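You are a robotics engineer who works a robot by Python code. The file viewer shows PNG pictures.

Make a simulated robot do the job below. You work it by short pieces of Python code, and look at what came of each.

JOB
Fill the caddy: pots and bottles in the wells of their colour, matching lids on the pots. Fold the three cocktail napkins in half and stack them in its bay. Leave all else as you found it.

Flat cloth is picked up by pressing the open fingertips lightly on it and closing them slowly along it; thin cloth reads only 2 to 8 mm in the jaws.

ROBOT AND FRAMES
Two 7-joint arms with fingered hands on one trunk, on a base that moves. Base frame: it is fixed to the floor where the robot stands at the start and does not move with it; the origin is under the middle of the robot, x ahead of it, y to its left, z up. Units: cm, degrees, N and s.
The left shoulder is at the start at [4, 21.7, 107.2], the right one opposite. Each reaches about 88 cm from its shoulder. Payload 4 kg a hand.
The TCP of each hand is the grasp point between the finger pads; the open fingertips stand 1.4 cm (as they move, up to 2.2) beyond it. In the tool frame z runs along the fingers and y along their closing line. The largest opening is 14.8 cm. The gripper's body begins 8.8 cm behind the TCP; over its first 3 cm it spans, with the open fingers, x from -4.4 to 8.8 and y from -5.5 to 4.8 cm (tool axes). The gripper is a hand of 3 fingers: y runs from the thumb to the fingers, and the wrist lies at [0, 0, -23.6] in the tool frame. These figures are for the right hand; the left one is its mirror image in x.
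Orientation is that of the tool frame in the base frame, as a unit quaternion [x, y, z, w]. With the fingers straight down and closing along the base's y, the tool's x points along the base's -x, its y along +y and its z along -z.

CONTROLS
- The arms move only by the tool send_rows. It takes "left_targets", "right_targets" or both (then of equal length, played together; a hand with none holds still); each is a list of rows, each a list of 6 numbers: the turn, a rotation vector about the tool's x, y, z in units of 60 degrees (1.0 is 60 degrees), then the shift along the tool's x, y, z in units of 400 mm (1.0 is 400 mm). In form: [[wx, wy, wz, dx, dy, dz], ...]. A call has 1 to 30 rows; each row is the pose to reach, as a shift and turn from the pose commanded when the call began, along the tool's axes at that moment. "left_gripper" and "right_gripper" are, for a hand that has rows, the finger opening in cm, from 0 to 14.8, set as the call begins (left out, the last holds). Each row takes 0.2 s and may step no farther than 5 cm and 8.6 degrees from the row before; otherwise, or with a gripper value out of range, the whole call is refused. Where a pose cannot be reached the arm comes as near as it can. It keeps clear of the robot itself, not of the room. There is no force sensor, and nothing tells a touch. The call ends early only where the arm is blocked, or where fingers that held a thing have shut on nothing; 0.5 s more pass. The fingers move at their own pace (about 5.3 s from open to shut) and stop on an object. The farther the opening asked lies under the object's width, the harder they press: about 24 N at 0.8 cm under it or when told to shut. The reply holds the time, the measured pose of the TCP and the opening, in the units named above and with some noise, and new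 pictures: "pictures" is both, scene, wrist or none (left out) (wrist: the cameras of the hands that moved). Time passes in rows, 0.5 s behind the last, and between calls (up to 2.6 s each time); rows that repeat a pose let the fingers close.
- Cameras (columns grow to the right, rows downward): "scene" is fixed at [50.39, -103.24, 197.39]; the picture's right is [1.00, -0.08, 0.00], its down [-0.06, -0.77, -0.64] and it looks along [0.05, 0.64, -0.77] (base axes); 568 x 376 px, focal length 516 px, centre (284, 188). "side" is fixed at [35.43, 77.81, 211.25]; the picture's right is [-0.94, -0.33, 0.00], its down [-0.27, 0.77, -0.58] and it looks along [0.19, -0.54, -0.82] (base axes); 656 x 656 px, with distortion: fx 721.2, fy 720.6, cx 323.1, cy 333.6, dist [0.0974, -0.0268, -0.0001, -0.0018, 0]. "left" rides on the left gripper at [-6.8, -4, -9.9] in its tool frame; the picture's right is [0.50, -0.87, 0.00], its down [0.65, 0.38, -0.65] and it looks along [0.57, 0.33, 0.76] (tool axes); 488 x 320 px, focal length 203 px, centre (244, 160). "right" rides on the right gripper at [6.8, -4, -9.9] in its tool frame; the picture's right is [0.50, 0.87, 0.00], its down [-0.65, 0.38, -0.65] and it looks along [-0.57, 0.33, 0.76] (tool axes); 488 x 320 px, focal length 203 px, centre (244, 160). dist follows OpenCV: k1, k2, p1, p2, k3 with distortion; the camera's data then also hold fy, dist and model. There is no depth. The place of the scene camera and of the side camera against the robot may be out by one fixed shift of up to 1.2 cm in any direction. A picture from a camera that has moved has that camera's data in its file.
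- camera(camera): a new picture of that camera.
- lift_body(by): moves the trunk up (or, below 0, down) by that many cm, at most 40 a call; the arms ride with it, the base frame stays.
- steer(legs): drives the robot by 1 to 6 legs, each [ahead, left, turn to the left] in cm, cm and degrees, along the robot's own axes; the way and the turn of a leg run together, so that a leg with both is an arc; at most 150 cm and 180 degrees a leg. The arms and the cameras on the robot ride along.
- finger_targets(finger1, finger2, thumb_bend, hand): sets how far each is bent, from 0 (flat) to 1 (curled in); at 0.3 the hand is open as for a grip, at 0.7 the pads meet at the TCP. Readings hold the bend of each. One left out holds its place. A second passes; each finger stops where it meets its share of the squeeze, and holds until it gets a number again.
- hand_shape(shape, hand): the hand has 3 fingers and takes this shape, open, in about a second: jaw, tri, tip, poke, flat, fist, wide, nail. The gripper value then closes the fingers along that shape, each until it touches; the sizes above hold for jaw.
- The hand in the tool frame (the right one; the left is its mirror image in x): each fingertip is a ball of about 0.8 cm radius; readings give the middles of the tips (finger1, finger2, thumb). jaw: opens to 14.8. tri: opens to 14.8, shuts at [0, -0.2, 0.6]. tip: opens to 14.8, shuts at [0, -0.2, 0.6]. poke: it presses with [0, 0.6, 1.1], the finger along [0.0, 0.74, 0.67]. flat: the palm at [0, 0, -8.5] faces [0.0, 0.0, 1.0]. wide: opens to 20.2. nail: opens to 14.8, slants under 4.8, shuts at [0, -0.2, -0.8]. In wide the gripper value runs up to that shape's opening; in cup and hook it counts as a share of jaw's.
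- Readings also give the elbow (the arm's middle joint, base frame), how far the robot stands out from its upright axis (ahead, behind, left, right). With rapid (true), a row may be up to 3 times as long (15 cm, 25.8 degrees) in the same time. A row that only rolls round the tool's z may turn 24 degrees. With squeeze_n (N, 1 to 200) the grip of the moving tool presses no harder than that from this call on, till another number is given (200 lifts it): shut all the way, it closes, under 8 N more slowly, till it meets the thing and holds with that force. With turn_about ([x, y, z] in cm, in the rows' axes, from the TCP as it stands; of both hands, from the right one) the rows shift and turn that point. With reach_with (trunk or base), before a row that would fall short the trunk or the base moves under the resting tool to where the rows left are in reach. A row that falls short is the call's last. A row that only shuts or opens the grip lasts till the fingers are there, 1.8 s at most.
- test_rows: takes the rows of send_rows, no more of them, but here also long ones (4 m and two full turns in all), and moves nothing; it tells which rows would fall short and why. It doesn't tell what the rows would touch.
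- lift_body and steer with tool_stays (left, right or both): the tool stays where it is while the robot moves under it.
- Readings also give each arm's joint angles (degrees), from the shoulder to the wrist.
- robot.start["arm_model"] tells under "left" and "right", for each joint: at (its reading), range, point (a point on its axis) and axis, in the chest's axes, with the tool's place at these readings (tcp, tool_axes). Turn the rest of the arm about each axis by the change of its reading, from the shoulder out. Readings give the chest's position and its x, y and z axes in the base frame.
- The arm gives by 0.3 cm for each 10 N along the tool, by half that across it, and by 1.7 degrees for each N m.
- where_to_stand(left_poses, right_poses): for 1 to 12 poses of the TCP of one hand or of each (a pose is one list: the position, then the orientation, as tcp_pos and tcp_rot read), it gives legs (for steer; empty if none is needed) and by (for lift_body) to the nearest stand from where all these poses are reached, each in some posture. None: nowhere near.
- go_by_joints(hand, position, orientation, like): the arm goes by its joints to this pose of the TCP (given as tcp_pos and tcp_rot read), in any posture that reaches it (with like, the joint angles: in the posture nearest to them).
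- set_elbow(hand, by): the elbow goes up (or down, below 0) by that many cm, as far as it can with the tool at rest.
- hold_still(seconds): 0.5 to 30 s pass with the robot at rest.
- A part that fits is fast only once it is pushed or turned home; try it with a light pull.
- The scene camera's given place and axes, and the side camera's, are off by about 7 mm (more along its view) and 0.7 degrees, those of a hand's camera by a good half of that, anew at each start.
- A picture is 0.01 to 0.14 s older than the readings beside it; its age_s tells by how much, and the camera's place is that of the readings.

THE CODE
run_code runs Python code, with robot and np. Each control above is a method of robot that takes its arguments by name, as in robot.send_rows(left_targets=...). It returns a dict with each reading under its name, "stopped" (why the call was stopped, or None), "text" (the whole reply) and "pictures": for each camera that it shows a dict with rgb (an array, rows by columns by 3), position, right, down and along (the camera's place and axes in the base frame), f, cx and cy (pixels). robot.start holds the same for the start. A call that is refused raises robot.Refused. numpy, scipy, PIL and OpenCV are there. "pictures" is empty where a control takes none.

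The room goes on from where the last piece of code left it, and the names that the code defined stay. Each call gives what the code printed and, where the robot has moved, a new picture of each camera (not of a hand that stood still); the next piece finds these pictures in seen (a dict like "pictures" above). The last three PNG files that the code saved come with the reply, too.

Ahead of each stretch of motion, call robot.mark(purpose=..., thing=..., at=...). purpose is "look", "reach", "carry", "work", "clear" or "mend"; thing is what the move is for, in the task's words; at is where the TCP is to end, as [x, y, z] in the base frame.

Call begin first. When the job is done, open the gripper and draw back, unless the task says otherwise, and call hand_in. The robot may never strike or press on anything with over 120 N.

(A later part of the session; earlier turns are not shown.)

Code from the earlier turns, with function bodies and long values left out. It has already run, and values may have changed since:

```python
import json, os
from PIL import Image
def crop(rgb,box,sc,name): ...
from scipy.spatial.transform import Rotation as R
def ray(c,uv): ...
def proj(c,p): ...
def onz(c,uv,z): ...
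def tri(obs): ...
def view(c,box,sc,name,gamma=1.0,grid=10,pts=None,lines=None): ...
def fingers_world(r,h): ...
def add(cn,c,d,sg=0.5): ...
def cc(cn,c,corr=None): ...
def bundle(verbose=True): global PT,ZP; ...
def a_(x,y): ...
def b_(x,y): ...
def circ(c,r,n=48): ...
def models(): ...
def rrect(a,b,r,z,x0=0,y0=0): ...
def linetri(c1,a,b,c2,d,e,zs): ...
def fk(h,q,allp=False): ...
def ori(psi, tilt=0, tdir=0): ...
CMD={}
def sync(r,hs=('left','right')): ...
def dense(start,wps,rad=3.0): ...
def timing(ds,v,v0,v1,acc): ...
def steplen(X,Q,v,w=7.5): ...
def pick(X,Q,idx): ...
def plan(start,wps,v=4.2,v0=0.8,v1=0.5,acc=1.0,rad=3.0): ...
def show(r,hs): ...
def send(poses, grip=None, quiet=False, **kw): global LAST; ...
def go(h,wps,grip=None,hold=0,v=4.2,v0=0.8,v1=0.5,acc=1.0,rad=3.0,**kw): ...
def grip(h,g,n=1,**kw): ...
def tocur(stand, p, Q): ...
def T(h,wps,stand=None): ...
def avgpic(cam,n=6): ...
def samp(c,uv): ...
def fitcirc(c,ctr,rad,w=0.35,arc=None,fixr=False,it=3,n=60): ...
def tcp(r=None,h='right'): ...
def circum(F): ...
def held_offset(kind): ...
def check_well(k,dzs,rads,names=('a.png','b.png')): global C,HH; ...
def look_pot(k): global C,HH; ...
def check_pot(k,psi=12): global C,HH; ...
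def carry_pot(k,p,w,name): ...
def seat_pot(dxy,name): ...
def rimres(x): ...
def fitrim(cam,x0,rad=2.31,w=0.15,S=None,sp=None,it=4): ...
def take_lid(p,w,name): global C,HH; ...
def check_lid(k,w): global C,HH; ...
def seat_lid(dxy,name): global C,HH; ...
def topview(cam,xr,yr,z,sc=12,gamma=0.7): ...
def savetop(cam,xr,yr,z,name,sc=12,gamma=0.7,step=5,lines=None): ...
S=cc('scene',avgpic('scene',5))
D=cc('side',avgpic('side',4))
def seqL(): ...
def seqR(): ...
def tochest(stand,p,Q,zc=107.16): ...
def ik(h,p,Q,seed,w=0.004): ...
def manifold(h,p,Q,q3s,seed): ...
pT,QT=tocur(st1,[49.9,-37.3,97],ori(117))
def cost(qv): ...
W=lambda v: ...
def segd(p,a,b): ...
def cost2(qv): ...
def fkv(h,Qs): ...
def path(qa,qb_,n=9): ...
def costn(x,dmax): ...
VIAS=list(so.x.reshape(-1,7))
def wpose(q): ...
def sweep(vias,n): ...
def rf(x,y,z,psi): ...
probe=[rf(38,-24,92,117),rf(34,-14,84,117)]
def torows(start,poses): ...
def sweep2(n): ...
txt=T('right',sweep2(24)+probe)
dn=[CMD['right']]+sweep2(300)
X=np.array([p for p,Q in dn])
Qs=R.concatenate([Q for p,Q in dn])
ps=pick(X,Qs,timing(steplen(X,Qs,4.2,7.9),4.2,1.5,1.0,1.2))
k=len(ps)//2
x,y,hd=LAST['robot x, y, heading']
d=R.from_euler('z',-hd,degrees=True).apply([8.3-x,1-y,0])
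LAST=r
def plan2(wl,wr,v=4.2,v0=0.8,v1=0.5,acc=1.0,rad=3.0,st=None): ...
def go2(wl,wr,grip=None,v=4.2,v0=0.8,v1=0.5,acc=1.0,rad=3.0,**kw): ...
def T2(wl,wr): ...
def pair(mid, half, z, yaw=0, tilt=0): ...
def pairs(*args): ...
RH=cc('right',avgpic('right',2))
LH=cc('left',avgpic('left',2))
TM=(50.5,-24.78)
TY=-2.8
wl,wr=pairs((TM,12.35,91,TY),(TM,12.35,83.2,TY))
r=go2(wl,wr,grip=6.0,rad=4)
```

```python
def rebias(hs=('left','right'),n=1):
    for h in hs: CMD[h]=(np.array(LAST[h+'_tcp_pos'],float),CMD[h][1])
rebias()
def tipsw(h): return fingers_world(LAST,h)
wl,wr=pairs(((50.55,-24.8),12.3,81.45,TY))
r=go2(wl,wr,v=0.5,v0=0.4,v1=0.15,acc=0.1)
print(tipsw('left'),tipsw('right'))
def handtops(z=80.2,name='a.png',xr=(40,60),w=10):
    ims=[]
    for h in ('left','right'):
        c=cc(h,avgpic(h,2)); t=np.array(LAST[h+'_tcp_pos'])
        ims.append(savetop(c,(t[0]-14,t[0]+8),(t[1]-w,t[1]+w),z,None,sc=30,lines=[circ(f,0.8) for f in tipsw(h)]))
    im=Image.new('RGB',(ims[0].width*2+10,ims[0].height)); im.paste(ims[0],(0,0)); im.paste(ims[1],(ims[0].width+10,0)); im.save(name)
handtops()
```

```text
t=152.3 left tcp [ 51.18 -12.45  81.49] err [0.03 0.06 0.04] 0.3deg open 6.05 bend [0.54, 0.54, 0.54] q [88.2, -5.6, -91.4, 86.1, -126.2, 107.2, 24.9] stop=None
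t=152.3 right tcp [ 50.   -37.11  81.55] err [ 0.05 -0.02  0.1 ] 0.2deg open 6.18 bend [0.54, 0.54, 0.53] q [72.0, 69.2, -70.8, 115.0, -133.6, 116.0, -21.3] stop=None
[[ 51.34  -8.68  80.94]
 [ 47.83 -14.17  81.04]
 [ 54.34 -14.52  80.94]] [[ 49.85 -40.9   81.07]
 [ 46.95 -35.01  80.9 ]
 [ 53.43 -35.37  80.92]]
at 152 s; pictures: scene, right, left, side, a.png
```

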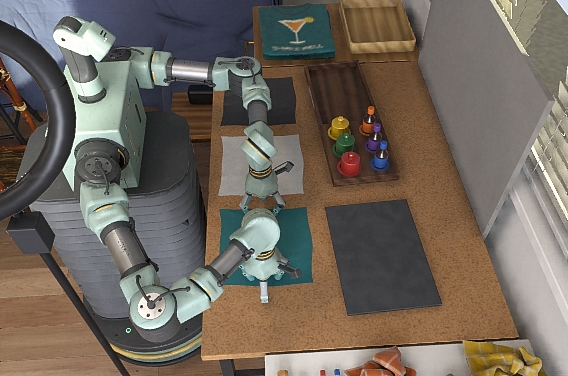

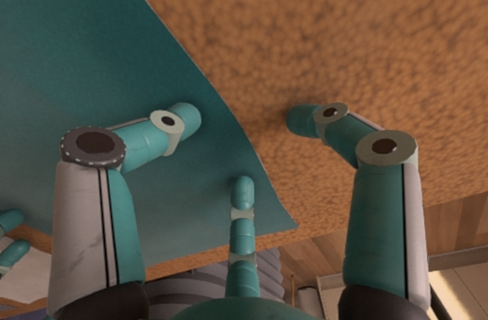

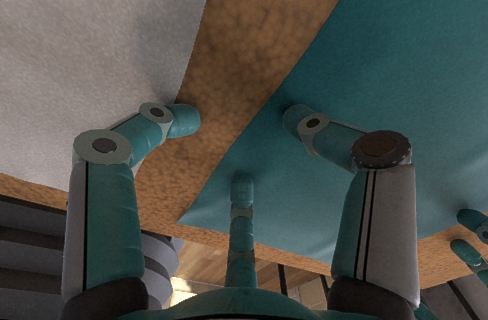

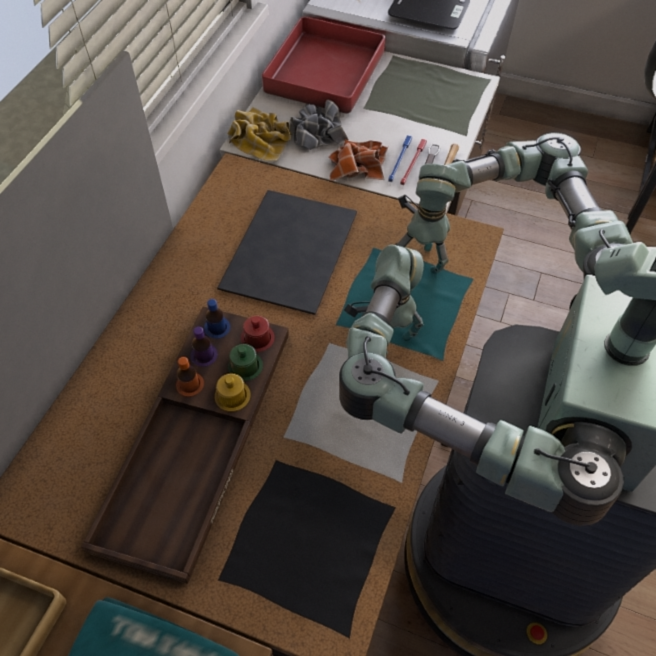

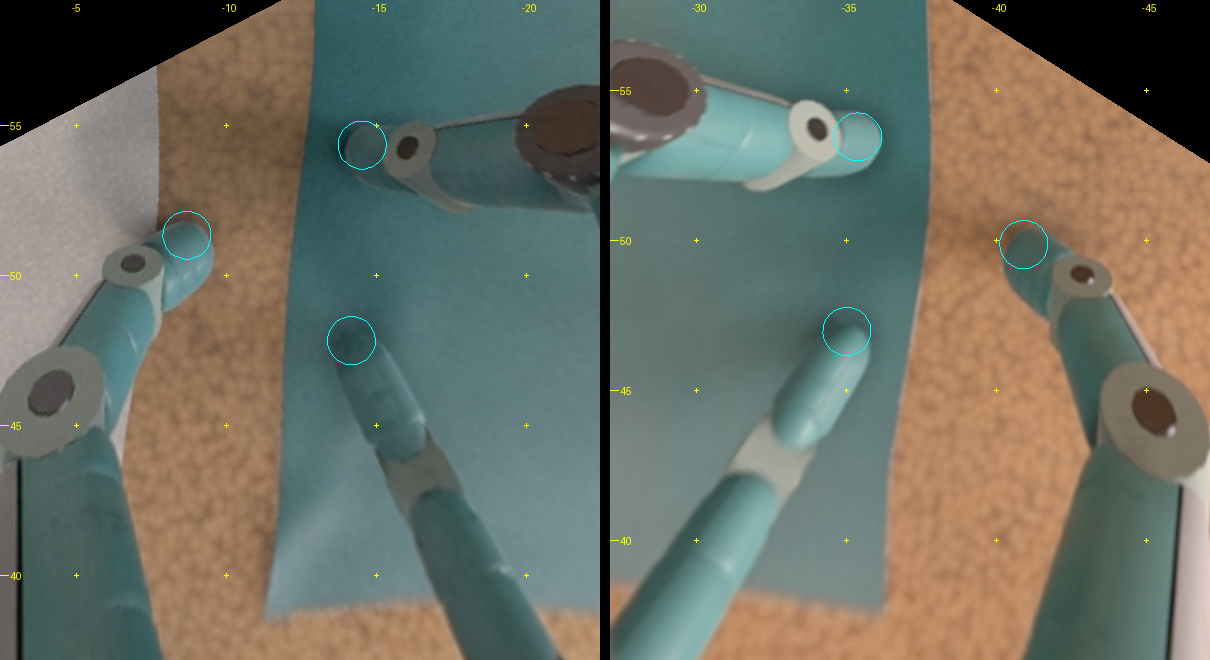

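```python
wl,wr=pairs(((50.55,-24.8),12.3,81.3,TY),((50.55,-24.8),12.3,81.15,TY))
r=send({'left':wl,'right':wr})
print(tipsw('left'),tipsw('right'))
```

```text
t=153.2 left tcp [ 51.13 -12.47  81.5 ] err [-0.02  0.04  0.35] 0.5deg open 5.94 bend [0.54, 0.54, 0.54] q [88.0, -5.5, -91.3, 85.9, -126.0, 107.1, 24.7] stop=None
t=153.2 right tcp [ 49.99 -37.02  81.55] err [0.04 0.07 0.4 ] 0.2deg open 6.13 bend [0.54, 0.54, 0.53] q [72.0, 69.0, -70.8, 114.8, -133.7, 116.1, -21.3] stop=None
[[ 51.28  -8.7   80.94]
 [ 47.87 -14.25  81.02]
 [ 54.29 -14.54  80.94]] [[ 49.76 -40.8   80.88]
 [ 46.78 -34.92  80.99]
 [ 53.42 -35.28  80.92]]
at 153 s; pictures: scene, side
```

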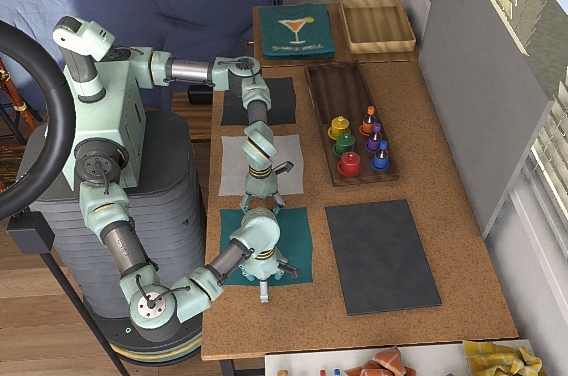

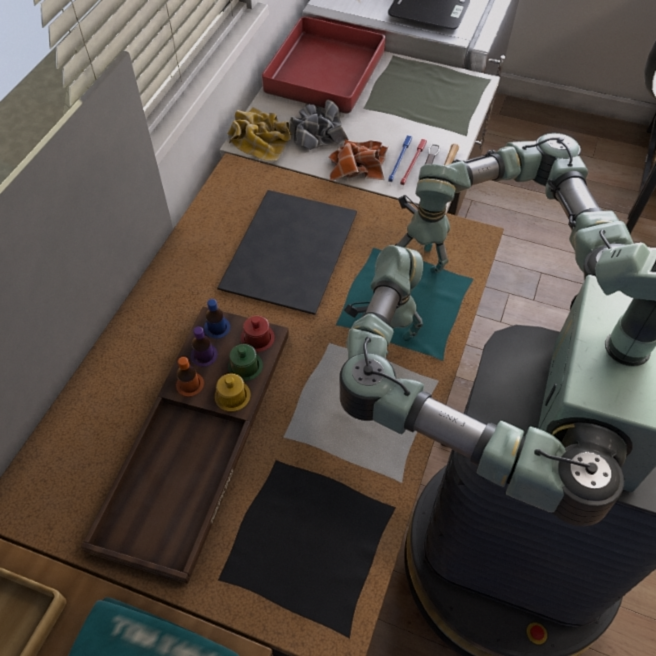

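```python
def pinch(mid,half,yaw,z=81.28,n=11,inward=1.5):
    L=[pair(mid,half-inward*min(1,(i+1)/n),z,yaw) for i in range(n+2)]
    return send({'left':[a for a,b in L],'right':[b for a,b in L]},{'left':0,'right':0},squeeze_n=24)
robot.mark(purpose='work',thing='teal napkin',at=[51.1,-14.0,81.5])
r=pinch((50.55,-24.8),12.3,TY)
print(r['left_fingertips'],r['right_fingertips'])
def fixedviews(center,name='b.png',hw=(50,66),sc=(7,5),gamma=0.65,lines=None,n=2):
    global S,D
    S=cc('scene',avgpic('scene',n)); D=cc('side',avgpic('side',n)); ims=[]
    for i,cam in enumerate((S,D)):
        u,v=proj(cam,np.array(center,float)).astype(int)
        view(cam,(u-hw[i],v-hw[i],u+hw[i],v+hw[i]),sc[i],'/tmp/t.png',gamma,lines=[proj(cam,l) for l in lines] if lines else None,grid=20); ims.append(Image.open('/tmp/t.png').copy())
    os.remove('/tmp/t.png'); im=Image.new('RGB',(ims[0].width+ims[1].width+5,max(i.height for i in ims))); im.paste(ims[0],(0,0)); im.paste(ims[1],(ims[0].width+5,0)); im.save(name)
def handviews(name='a.png',gamma=0.6,sc=3,box=(0,0,488,260)):
    global HC
    HC={h:cc(h,avgpic(h,2)) for h in ('left','right')}; ims=[]
    for h in ('left','right'):
        view(HC[h],box,sc,'/tmp/t.png',gamma,grid=40); ims.append(Image.open('/tmp/t.png').copy())
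    os.remove('/tmp/t.png'); im=Image.new('RGB',(ims[0].width,ims[0].height*2+5)); im.paste(ims[0],(0,0)); im.paste(ims[1],(0,ims[0].height+5)); im.save(name)
handviews(); fixedviews([50.5,-24.8,82])
```

```text
t=156.5 left tcp [ 51.06 -13.95  81.45] err [-0.02  0.06  0.17] 0.2deg open 0.57 bend [0.71, 0.69, 0.68] q [88.3, -8.1, -91.7, 82.9, -125.9, 107.1, 24.4] stop=None
t=156.5 right tcp [ 50.17 -35.86  81.69] err [ 0.15 -0.27  0.41] 0.5deg open 1.67 bend [0.69, 0.55, 0.68] q [72.4, 67.5, -70.9, 115.9, -134.7, 117.1, -19.1] stop=None
[[-0.42, 0.26, 0.62], [1.16, 0.5, 0.52], [-0.06, -0.82, 0.4]] [[0.76, 0.49, 0.82], [-3.23, 1.69, 0.63], [-0.03, -1.09, 0.57]]
at 157 s; pictures: scene, right, left, side, a.png, b.png
```

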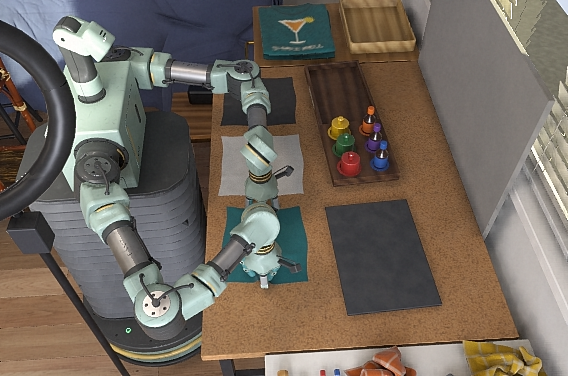

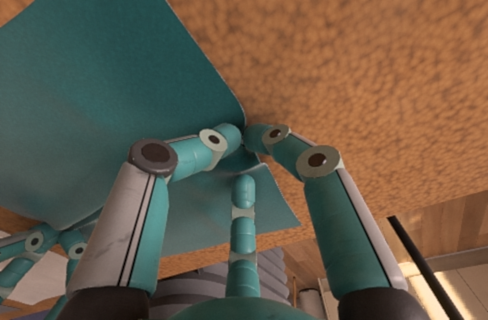

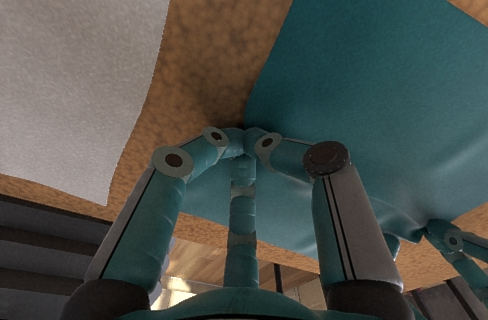

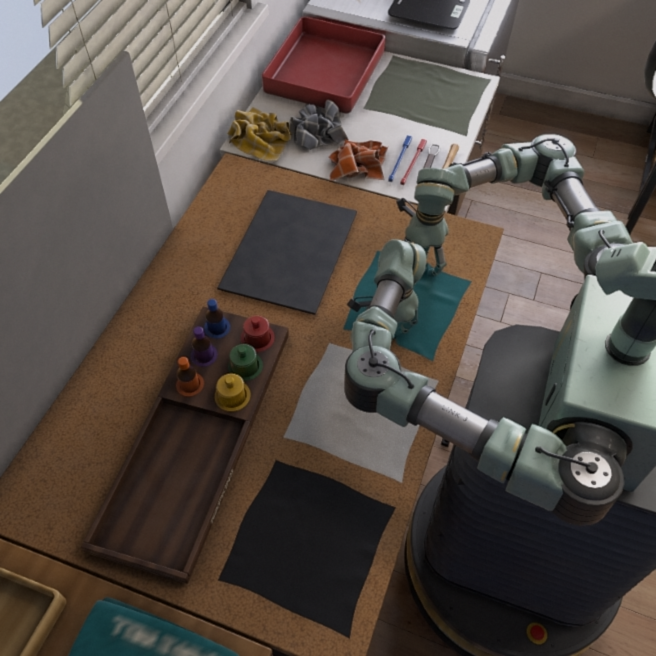

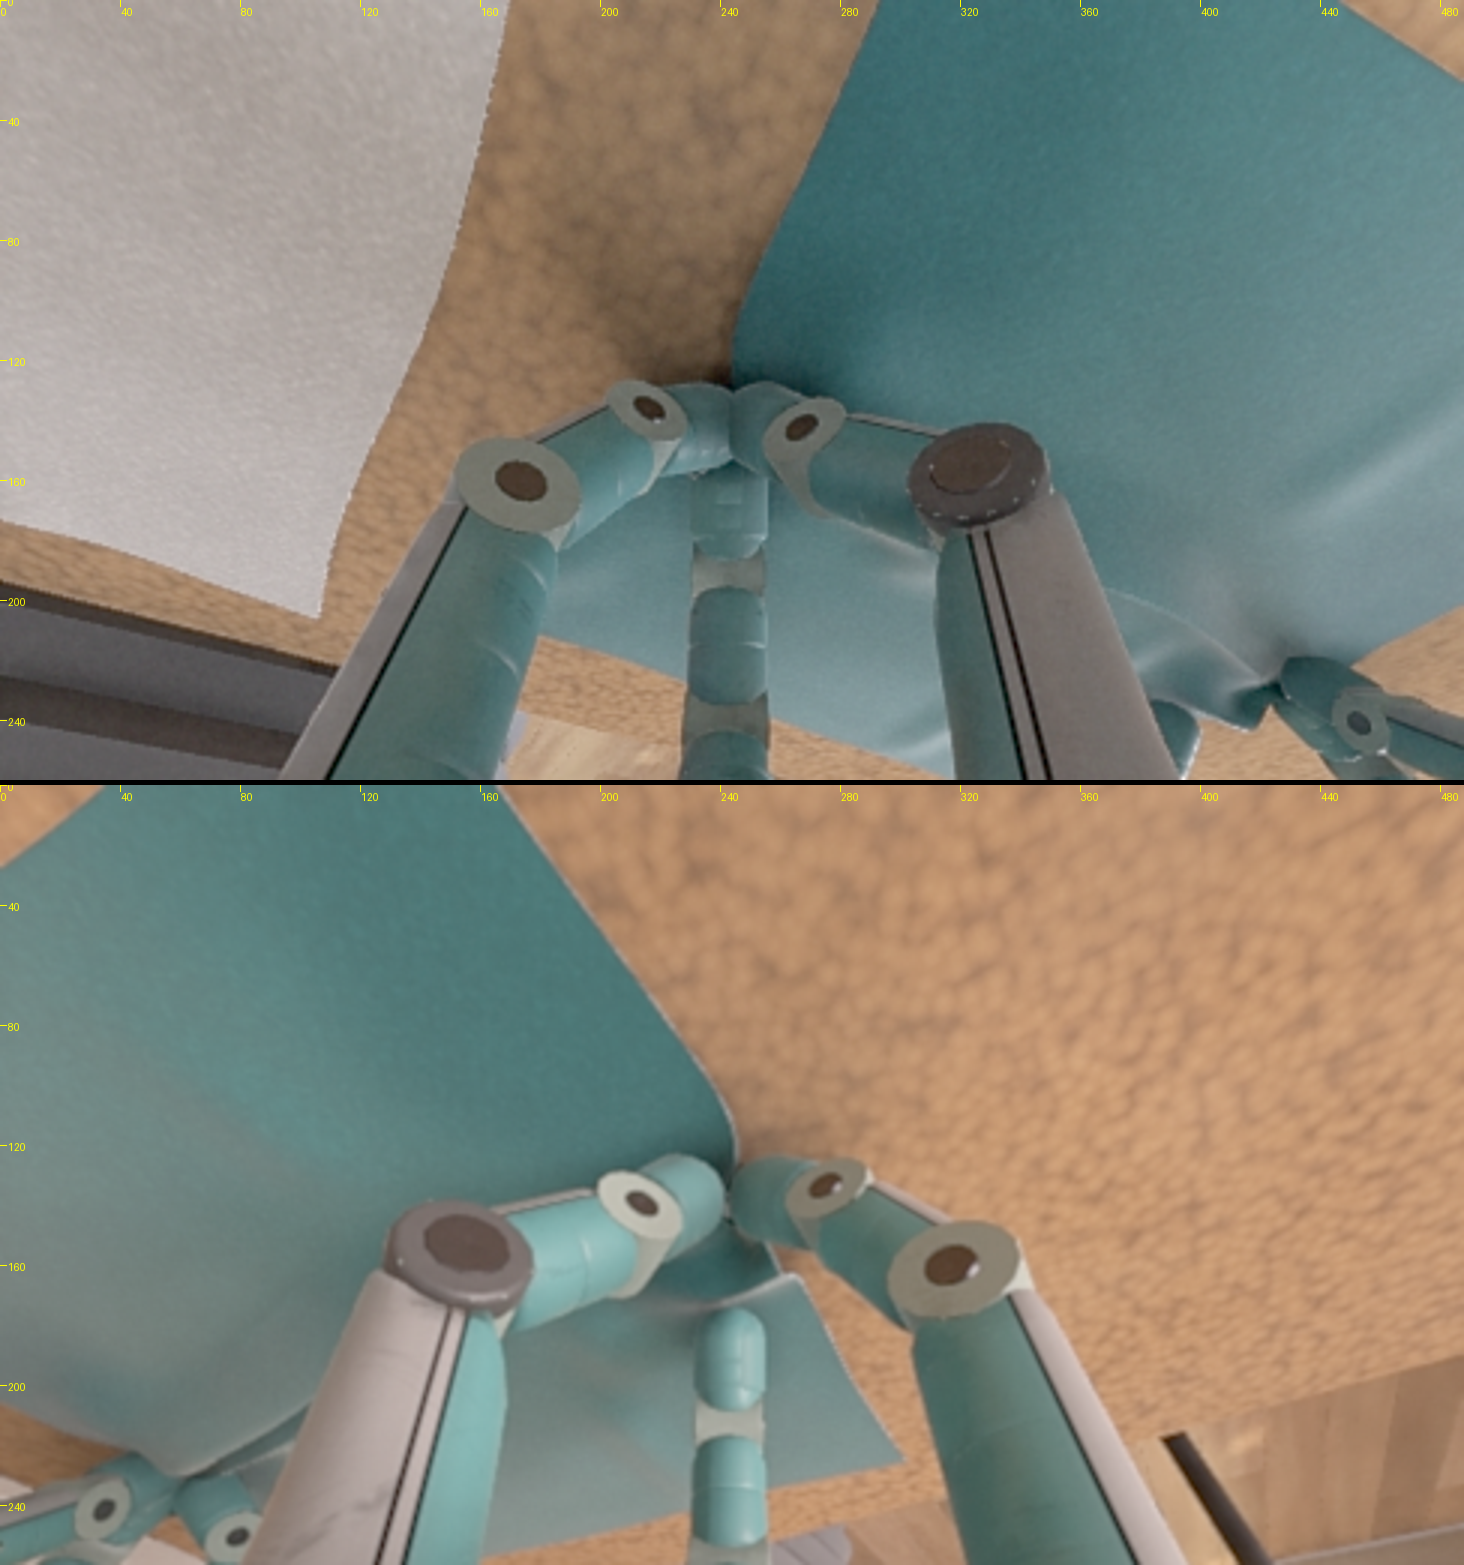

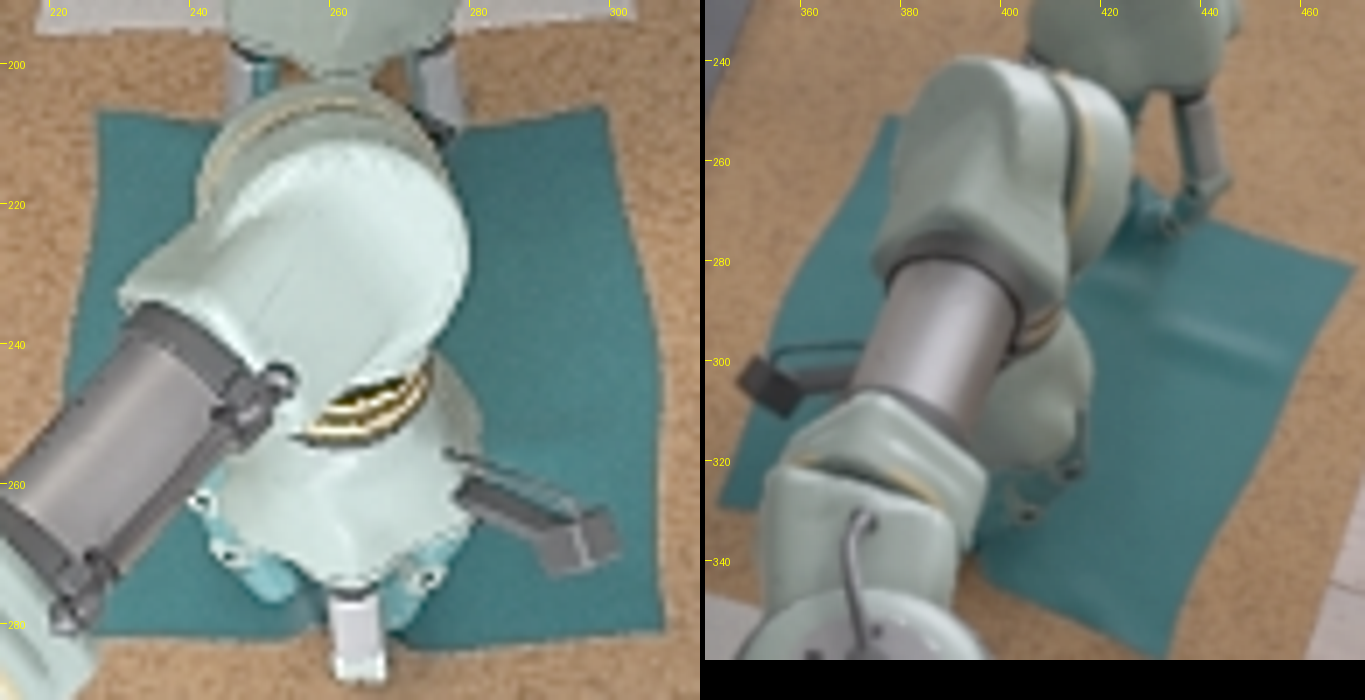

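```python
robot.mark(purpose='mend',thing='teal napkin',at=[50.0,-35.6,81.5])
p,Q=CMD['right']
r=send({'right':[(p+[0,0,0.15],Q)]*6},{'right':0},squeeze_n=40)
print(r['right_fingertips']); print(r['text'])
```

```text
t=158.7 right tcp [ 50.08 -35.63  81.64] err [ 0.06 -0.04  0.21] 0.3deg open 0.0 bend [0.72, 0.67, 0.7] q [72.3, 67.5, -70.8, 116.2, -134.3, 116.9, -19.0] stop=stopped in row 6 (right hand): the held thing left the tool; the commanded pose is now the measured one
time: 158.7
left_tcp_pos: [51.09, -13.95, 81.44]
left_tcp_rot: [-0.48, 0.877, -0.001, 0.0]
left_opening: 0.54
left_shape: jaw
left_bend: [0.71, 0.69, 0.68]
left_fingertips: [[-0.37, 0.24, 0.56], [0.99, 0.53, 0.5], [-0.06, -0.82, 0.4]]
left_joint angles: [88.3, -8.0, -91.6, 83.2, -125.9, 107.0, 24.5]
left_elbow: [48.2, 14.1, 106.1]
right_tcp_pos: [50.08, -35.63, 81.64]
right_tcp_rot: [0.853, -0.522, 0.0, -0.002]
right_opening: 0.0
right_shape: jaw
right_bend: [0.72, 0.67, 0.7]
right_fingertips: [[-0.38, 0.86, 0.6], [-1.39, 0.21, 0.56], [-0.05, -0.2, 0.74]]
right_joint angles: [72.3, 67.5, -70.8, 116.2, -134.3, 116.9, -19.0]
right_elbow: [28.7, -53.8, 103.2]
right joints allow a turn about the tool's z of: [210.0, -160.0]
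trunk travel left (down, up): [-24.2, 26.3]
robot x, y, heading: [8.58, 0.67, 0.0]
stands out: [52.0, 28.0, 28.0, 62.0]
chest position: [8.92, 0.29, 107.19]
chest axes: [[1.0, 0.0006, -0.0038], [-0.0006, 1.0, 0.0021], [0.0038, -0.0021, 1.0]]
stopped in row 6 (right hand): the held thing left the tool; the commanded pose is now the measured one
[[-0.38, 0.86, 0.6], [-1.39, 0.21, 0.56], [-0.05, -0.2, 0.74]]
time: 158.7
left_tcp_pos: [51.09, -13.95, 81.44]
left_tcp_rot: [-0.48, 0.877, -0.001, 0.0]
left_opening: 0.54
left_shape: jaw
left_bend: [0.71, 0.69, 0.68]
left_fingertips: [[-0.37, 0.24, 0.56], [0.99, 0.53, 0.5], [-0.06, -0.82, 0.4]]
left_joint angles: [88.3, -8.0, -91.6, 83.2, -125.9, 107.0, 24.5]
left_elbow: [48.2, 14.1, 106.1]
right_tcp_pos: [50.08, -35.63, 81.64]
right_tcp_rot: [0.853, -0.522, 0.0, -0.002]
right_opening: 0.0
right_shape: jaw
right_bend: [0.72, 0.67, 0.7]
right_fingertips: [[-0.38, 0.86, 0.6], [-1.39, 0.21, 0.56], [-0.05, -0.2, 0.74]]
right_joint angles: [72.3, 67.5, -70.8, 116.2, -134.3, 116.9, -19.0]
right_elbow: [28.7, -53.8, 103.2]
right joints allow a turn about the tool's z of: [210.0, -160.0]
trunk travel left (down, up): [-24.2, 26.3]
robot x, y, heading: [8.58, 0.67, 0.0]
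stands out: [52.0, 28.0, 28.0, 62.0]
chest position: [8.92, 0.29, 107.19]
chest axes: [[1.0, 0.0006, -0.0038], [-0.0006, 1.0, 0.0021], [0.0038, -0.0021, 1.0]]
stopped in row 6 (right hand): the held thing left the tool; the commanded pose is now the measured one
at 159 s; pictures: scene, right, side
```

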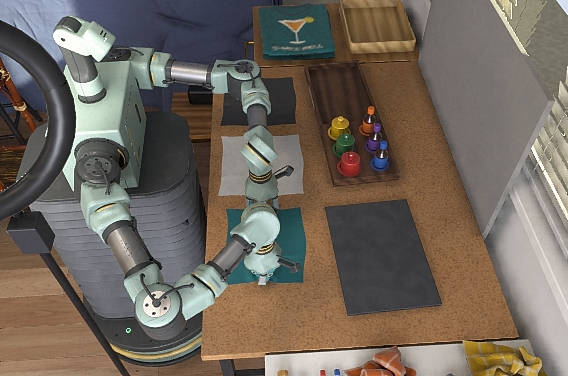

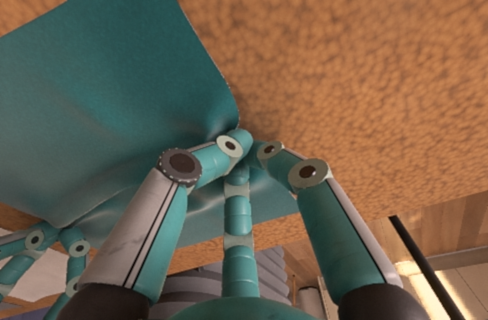

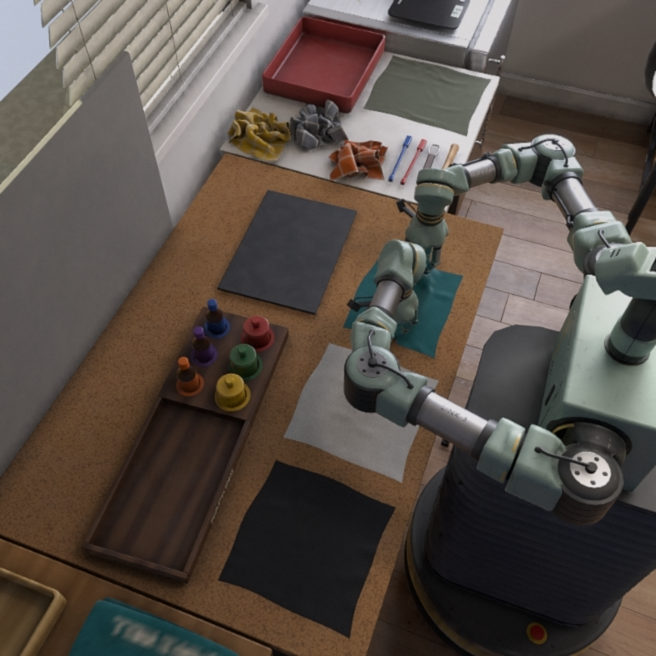

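```python
HC={h:cc(h,avgpic(h,4)) for h in ('left','right')}
view(HC['right'],(130,80,340,240),6,'a.png',0.6,grid=20)
im=Image.new('RGB',(1330,720))
view(HC['left'],(370,170,488,290),6,'/tmp/t.png',0.5,grid=20); im.paste(Image.open('/tmp/t.png'),(0,0))
view(HC['right'],(0,170,103,290),6,'/tmp/t.png',0.6,grid=20); im.paste(Image.open('/tmp/t.png'),(712,0)); os.remove('/tmp/t.png'); im.save('b.png')
fixedviews([50.5,-24.8,82],'c.png')
```

```text
at 159 s; pictures: a.png, b.png, c.png
```

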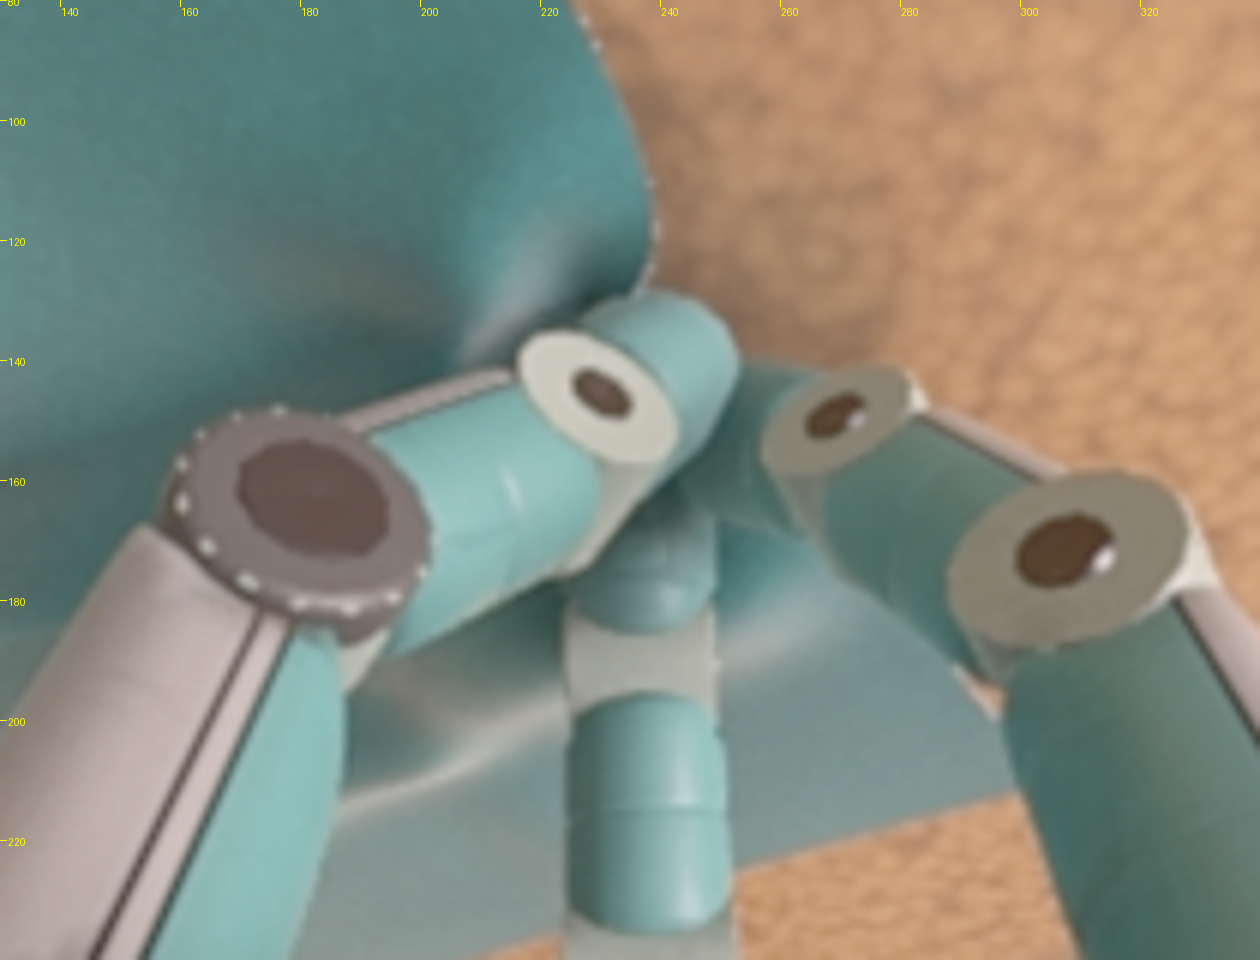

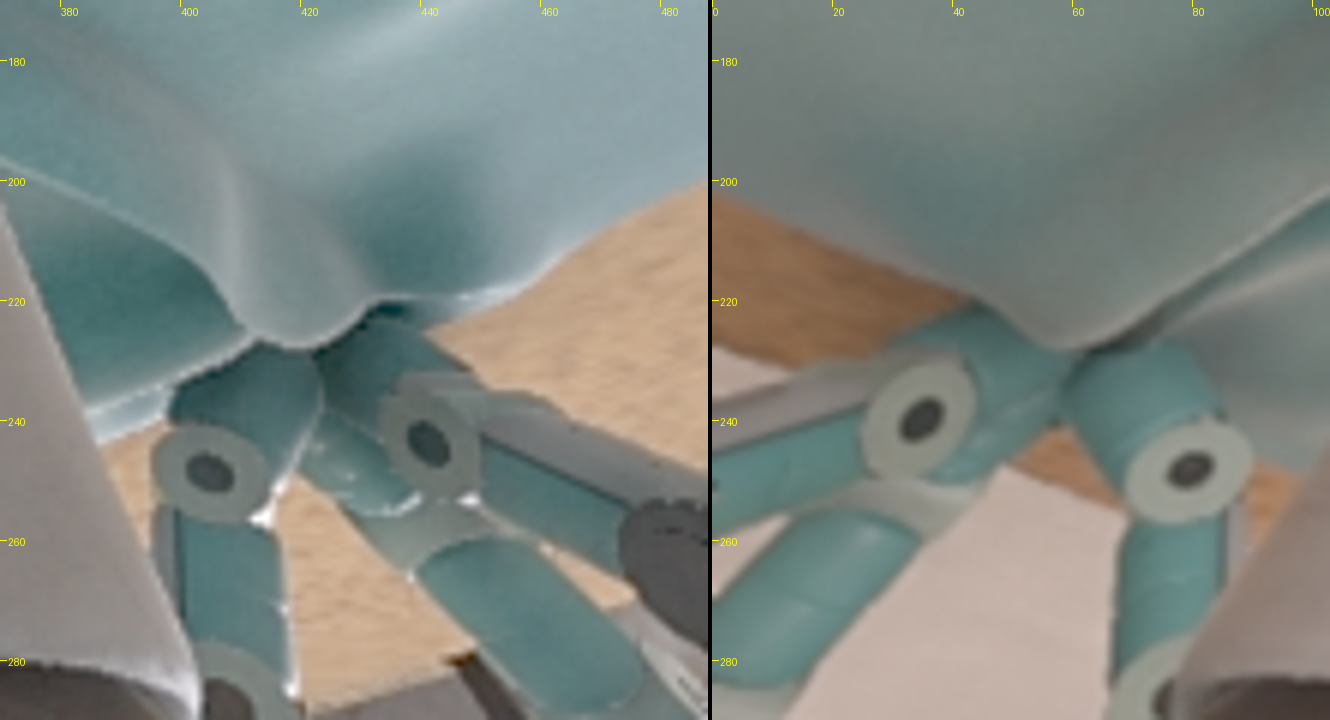

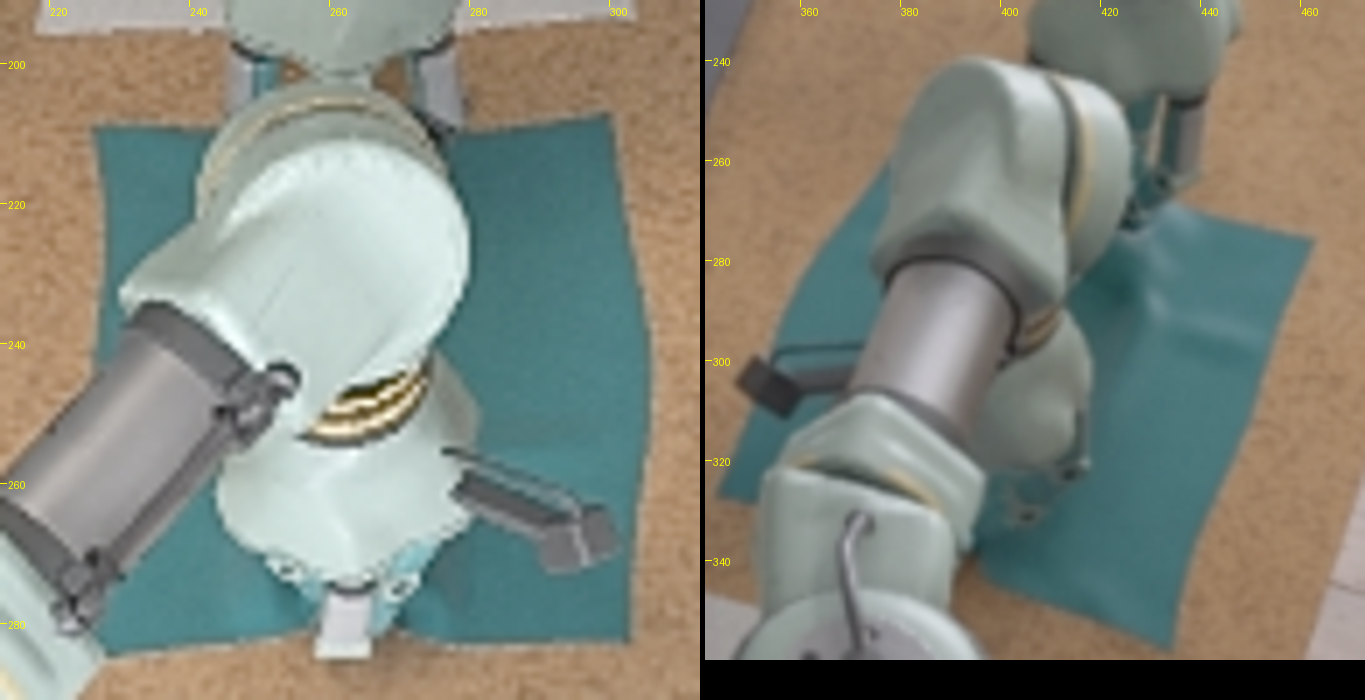

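```python
robot.mark(purpose='work',thing='teal napkin',at=[51.1,-14,86])
wl,wr=pairs(((50.55,-24.8),10.8,85.5,TY))
r=go2(wl,wr,v=0.8,v0=0.25,v1=0.5,acc=0.12)
print(r['left_fingertips'],r['right_fingertips'])
handviews(box=(0,0,488,320),sc=2); fixedviews([50.5,-24.8,84])
```

```text
t=161.2 left tcp [ 51.14 -13.98  85.6 ] err [0.06 0.03 0.1 ] 0.2deg open 0.54 bend [0.71, 0.69, 0.68] q [92.9, -8.0, -89.5, 83.2, -122.9, 109.8, 23.1] stop=None
t=161.2 right tcp [ 50.07 -35.62  85.37] err [ 0.05 -0.03 -0.13] 0.2deg open 0.0 bend [0.76, 0.71, 0.7] q [78.1, 67.5, -70.8, 116.3, -133.5, 123.0, -21.8] stop=None
[[-0.37, 0.24, 0.56], [0.99, 0.53, 0.5], [-0.06, -0.82, 0.4]] [[-0.94, 0.72, 0.02], [-1.11, -0.89, 0.48], [0.02, -0.01, 0.35]]
at 163 s; pictures: scene, right, left, side, a.png, b.png
```

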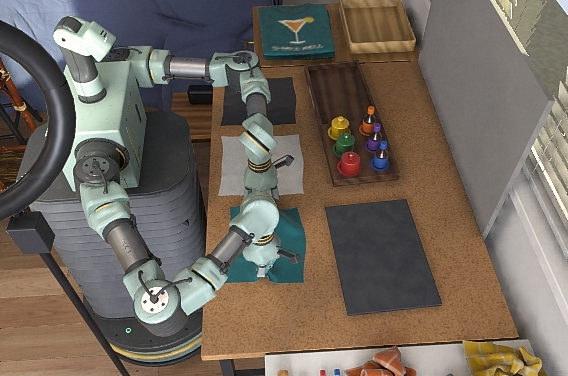

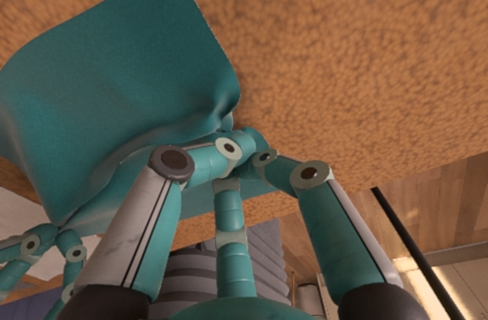

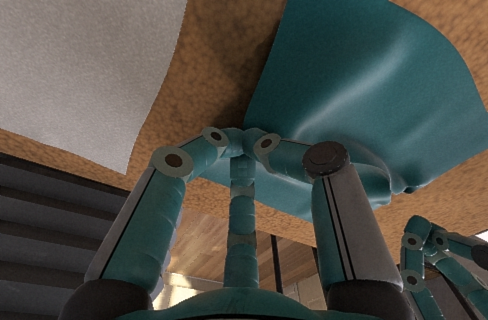

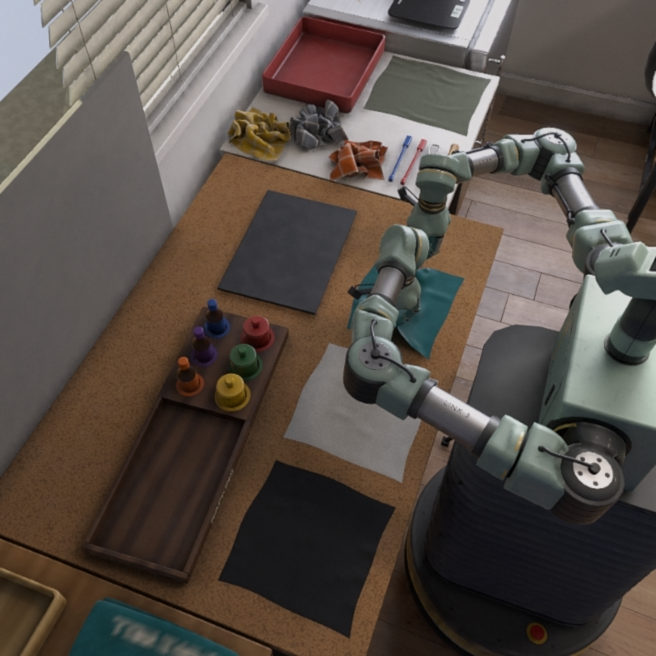

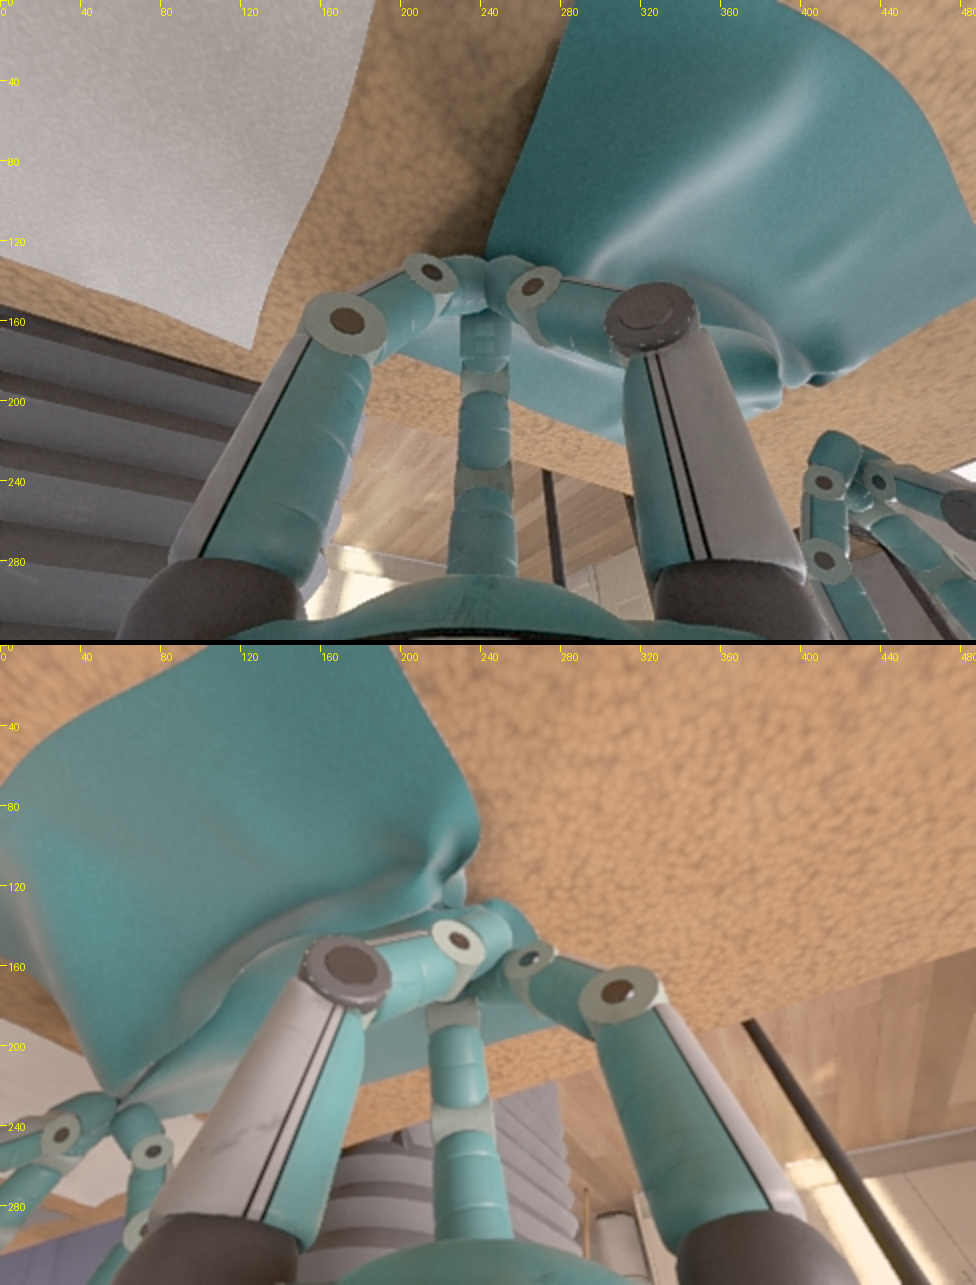

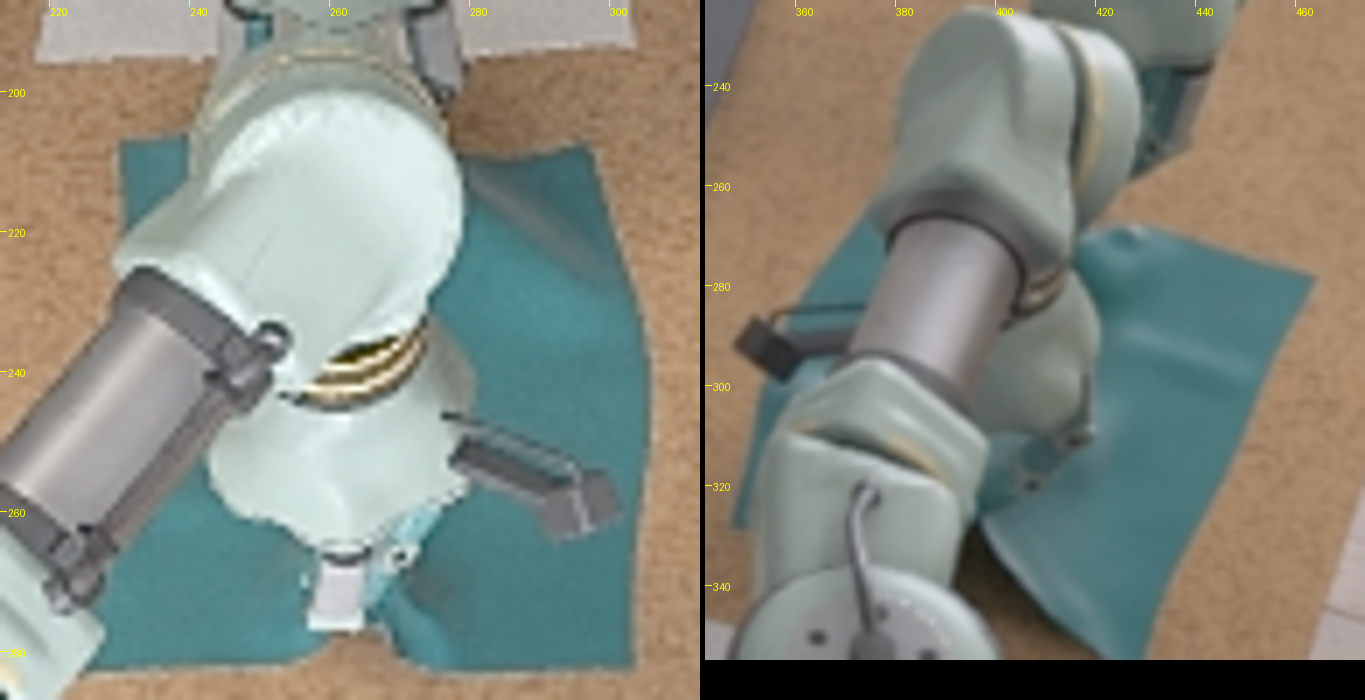

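```python
ims=[savetop(c,(36,66),(-42,-8),80.2,None,sc=19,gamma=0.6) for c in (S,D,HC['right'],HC['left'])]
im=Image.new('RGB',(ims[0].width*2+6,ims[0].height*2+6))
for i,a in enumerate(ims): im.paste(a,((i%2)*(a.width+6),(i//2)*(a.height+6)))
im.save('a.png')
```

```text
at 163 s; pictures: a.png
```

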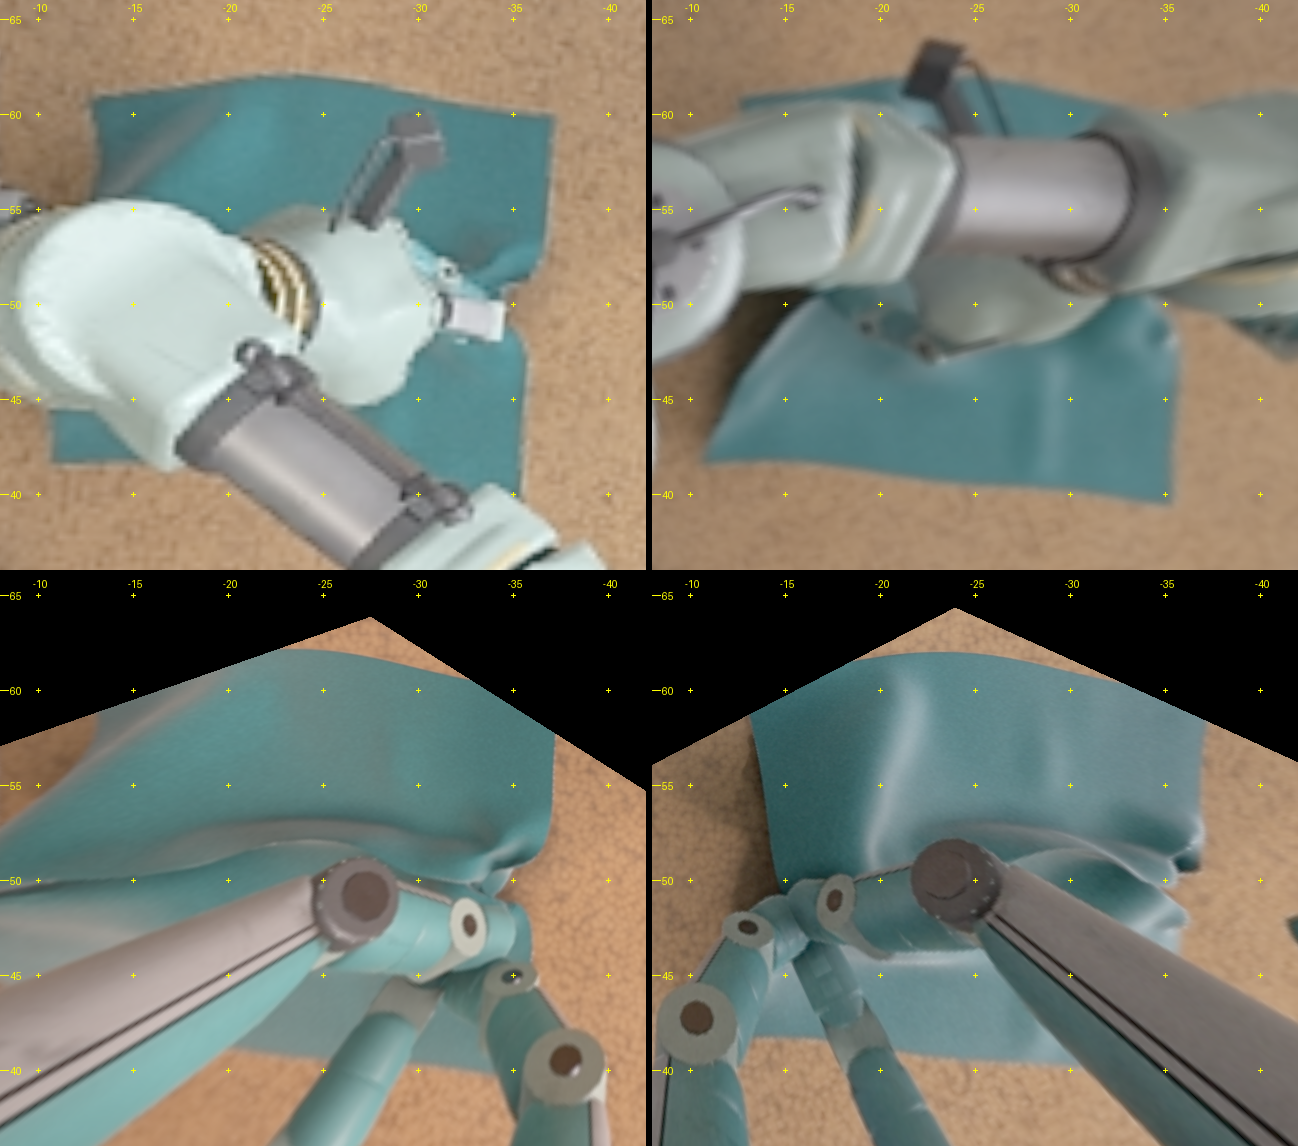

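```python
def meanpos(h,n=4):
    return np.mean([robot.camera(camera=h)[h+'_tcp_pos'] for i in range(n)],0)
def rebias2(hs=('left','right')):
    for h in hs: CMD[h]=(meanpos(h),CMD[h][1])
try: rebias2()
except KeyError: print('no readings in camera reply'); rebias()
print(CMD['left'][0],CMD['right'][0])
robot.mark(purpose='mend',thing='teal napkin',at=[49.7,-36.1,81.5])
Qr=ori(120-4.5)
r=go('right',[([49.7,-36.1,84.5],Qr),([49.7,-36.1,81.42],Qr)],grip=5.4,v=0.3,v0=0.15,v1=0.15,acc=0.1,rad=0.5,squeeze_n=24)
print(tipsw('right'))
n=10
r=send({'right':[(np.array([49.7-0.1*(i+1)/n,-36.1-1.7*(i+1)/n,81.42]),Qr) for i in range(n)]},{'right':10.4})
print(tipsw('right'))
handviews(box=(0,0,488,320),sc=2); fixedviews([50.5,-24.8,84])
```

```text
no readings in camera reply
[ 51.14 -13.98  85.6 ] [ 50.07 -35.62  85.37]
t=166.2 right tcp [ 49.71 -36.11  81.56] err [ 0.01 -0.01  0.14] 0.3deg open 5.54 bend [0.55, 0.56, 0.55] q [72.1, 68.3, -70.9, 116.7, -134.5, 117.1, -17.7] stop=None
[[ 49.38 -39.64  81.02]
 [ 46.86 -34.02  80.91]
 [ 52.83 -34.57  80.92]]
t=168.6 right tcp [ 49.57 -37.75  81.53] err [-0.03  0.05  0.11] 0.2deg open 6.48 bend [0.55, 0.51, 0.53] q [71.6, 70.4, -70.6, 115.4, -133.4, 115.7, -20.2] stop=None
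[[ 49.25 -41.44  81.02]
 [ 46.03 -35.18  81.02]
 [ 53.15 -35.91  80.97]]
at 169 s; pictures: scene, right, side, a.png, b.png
```

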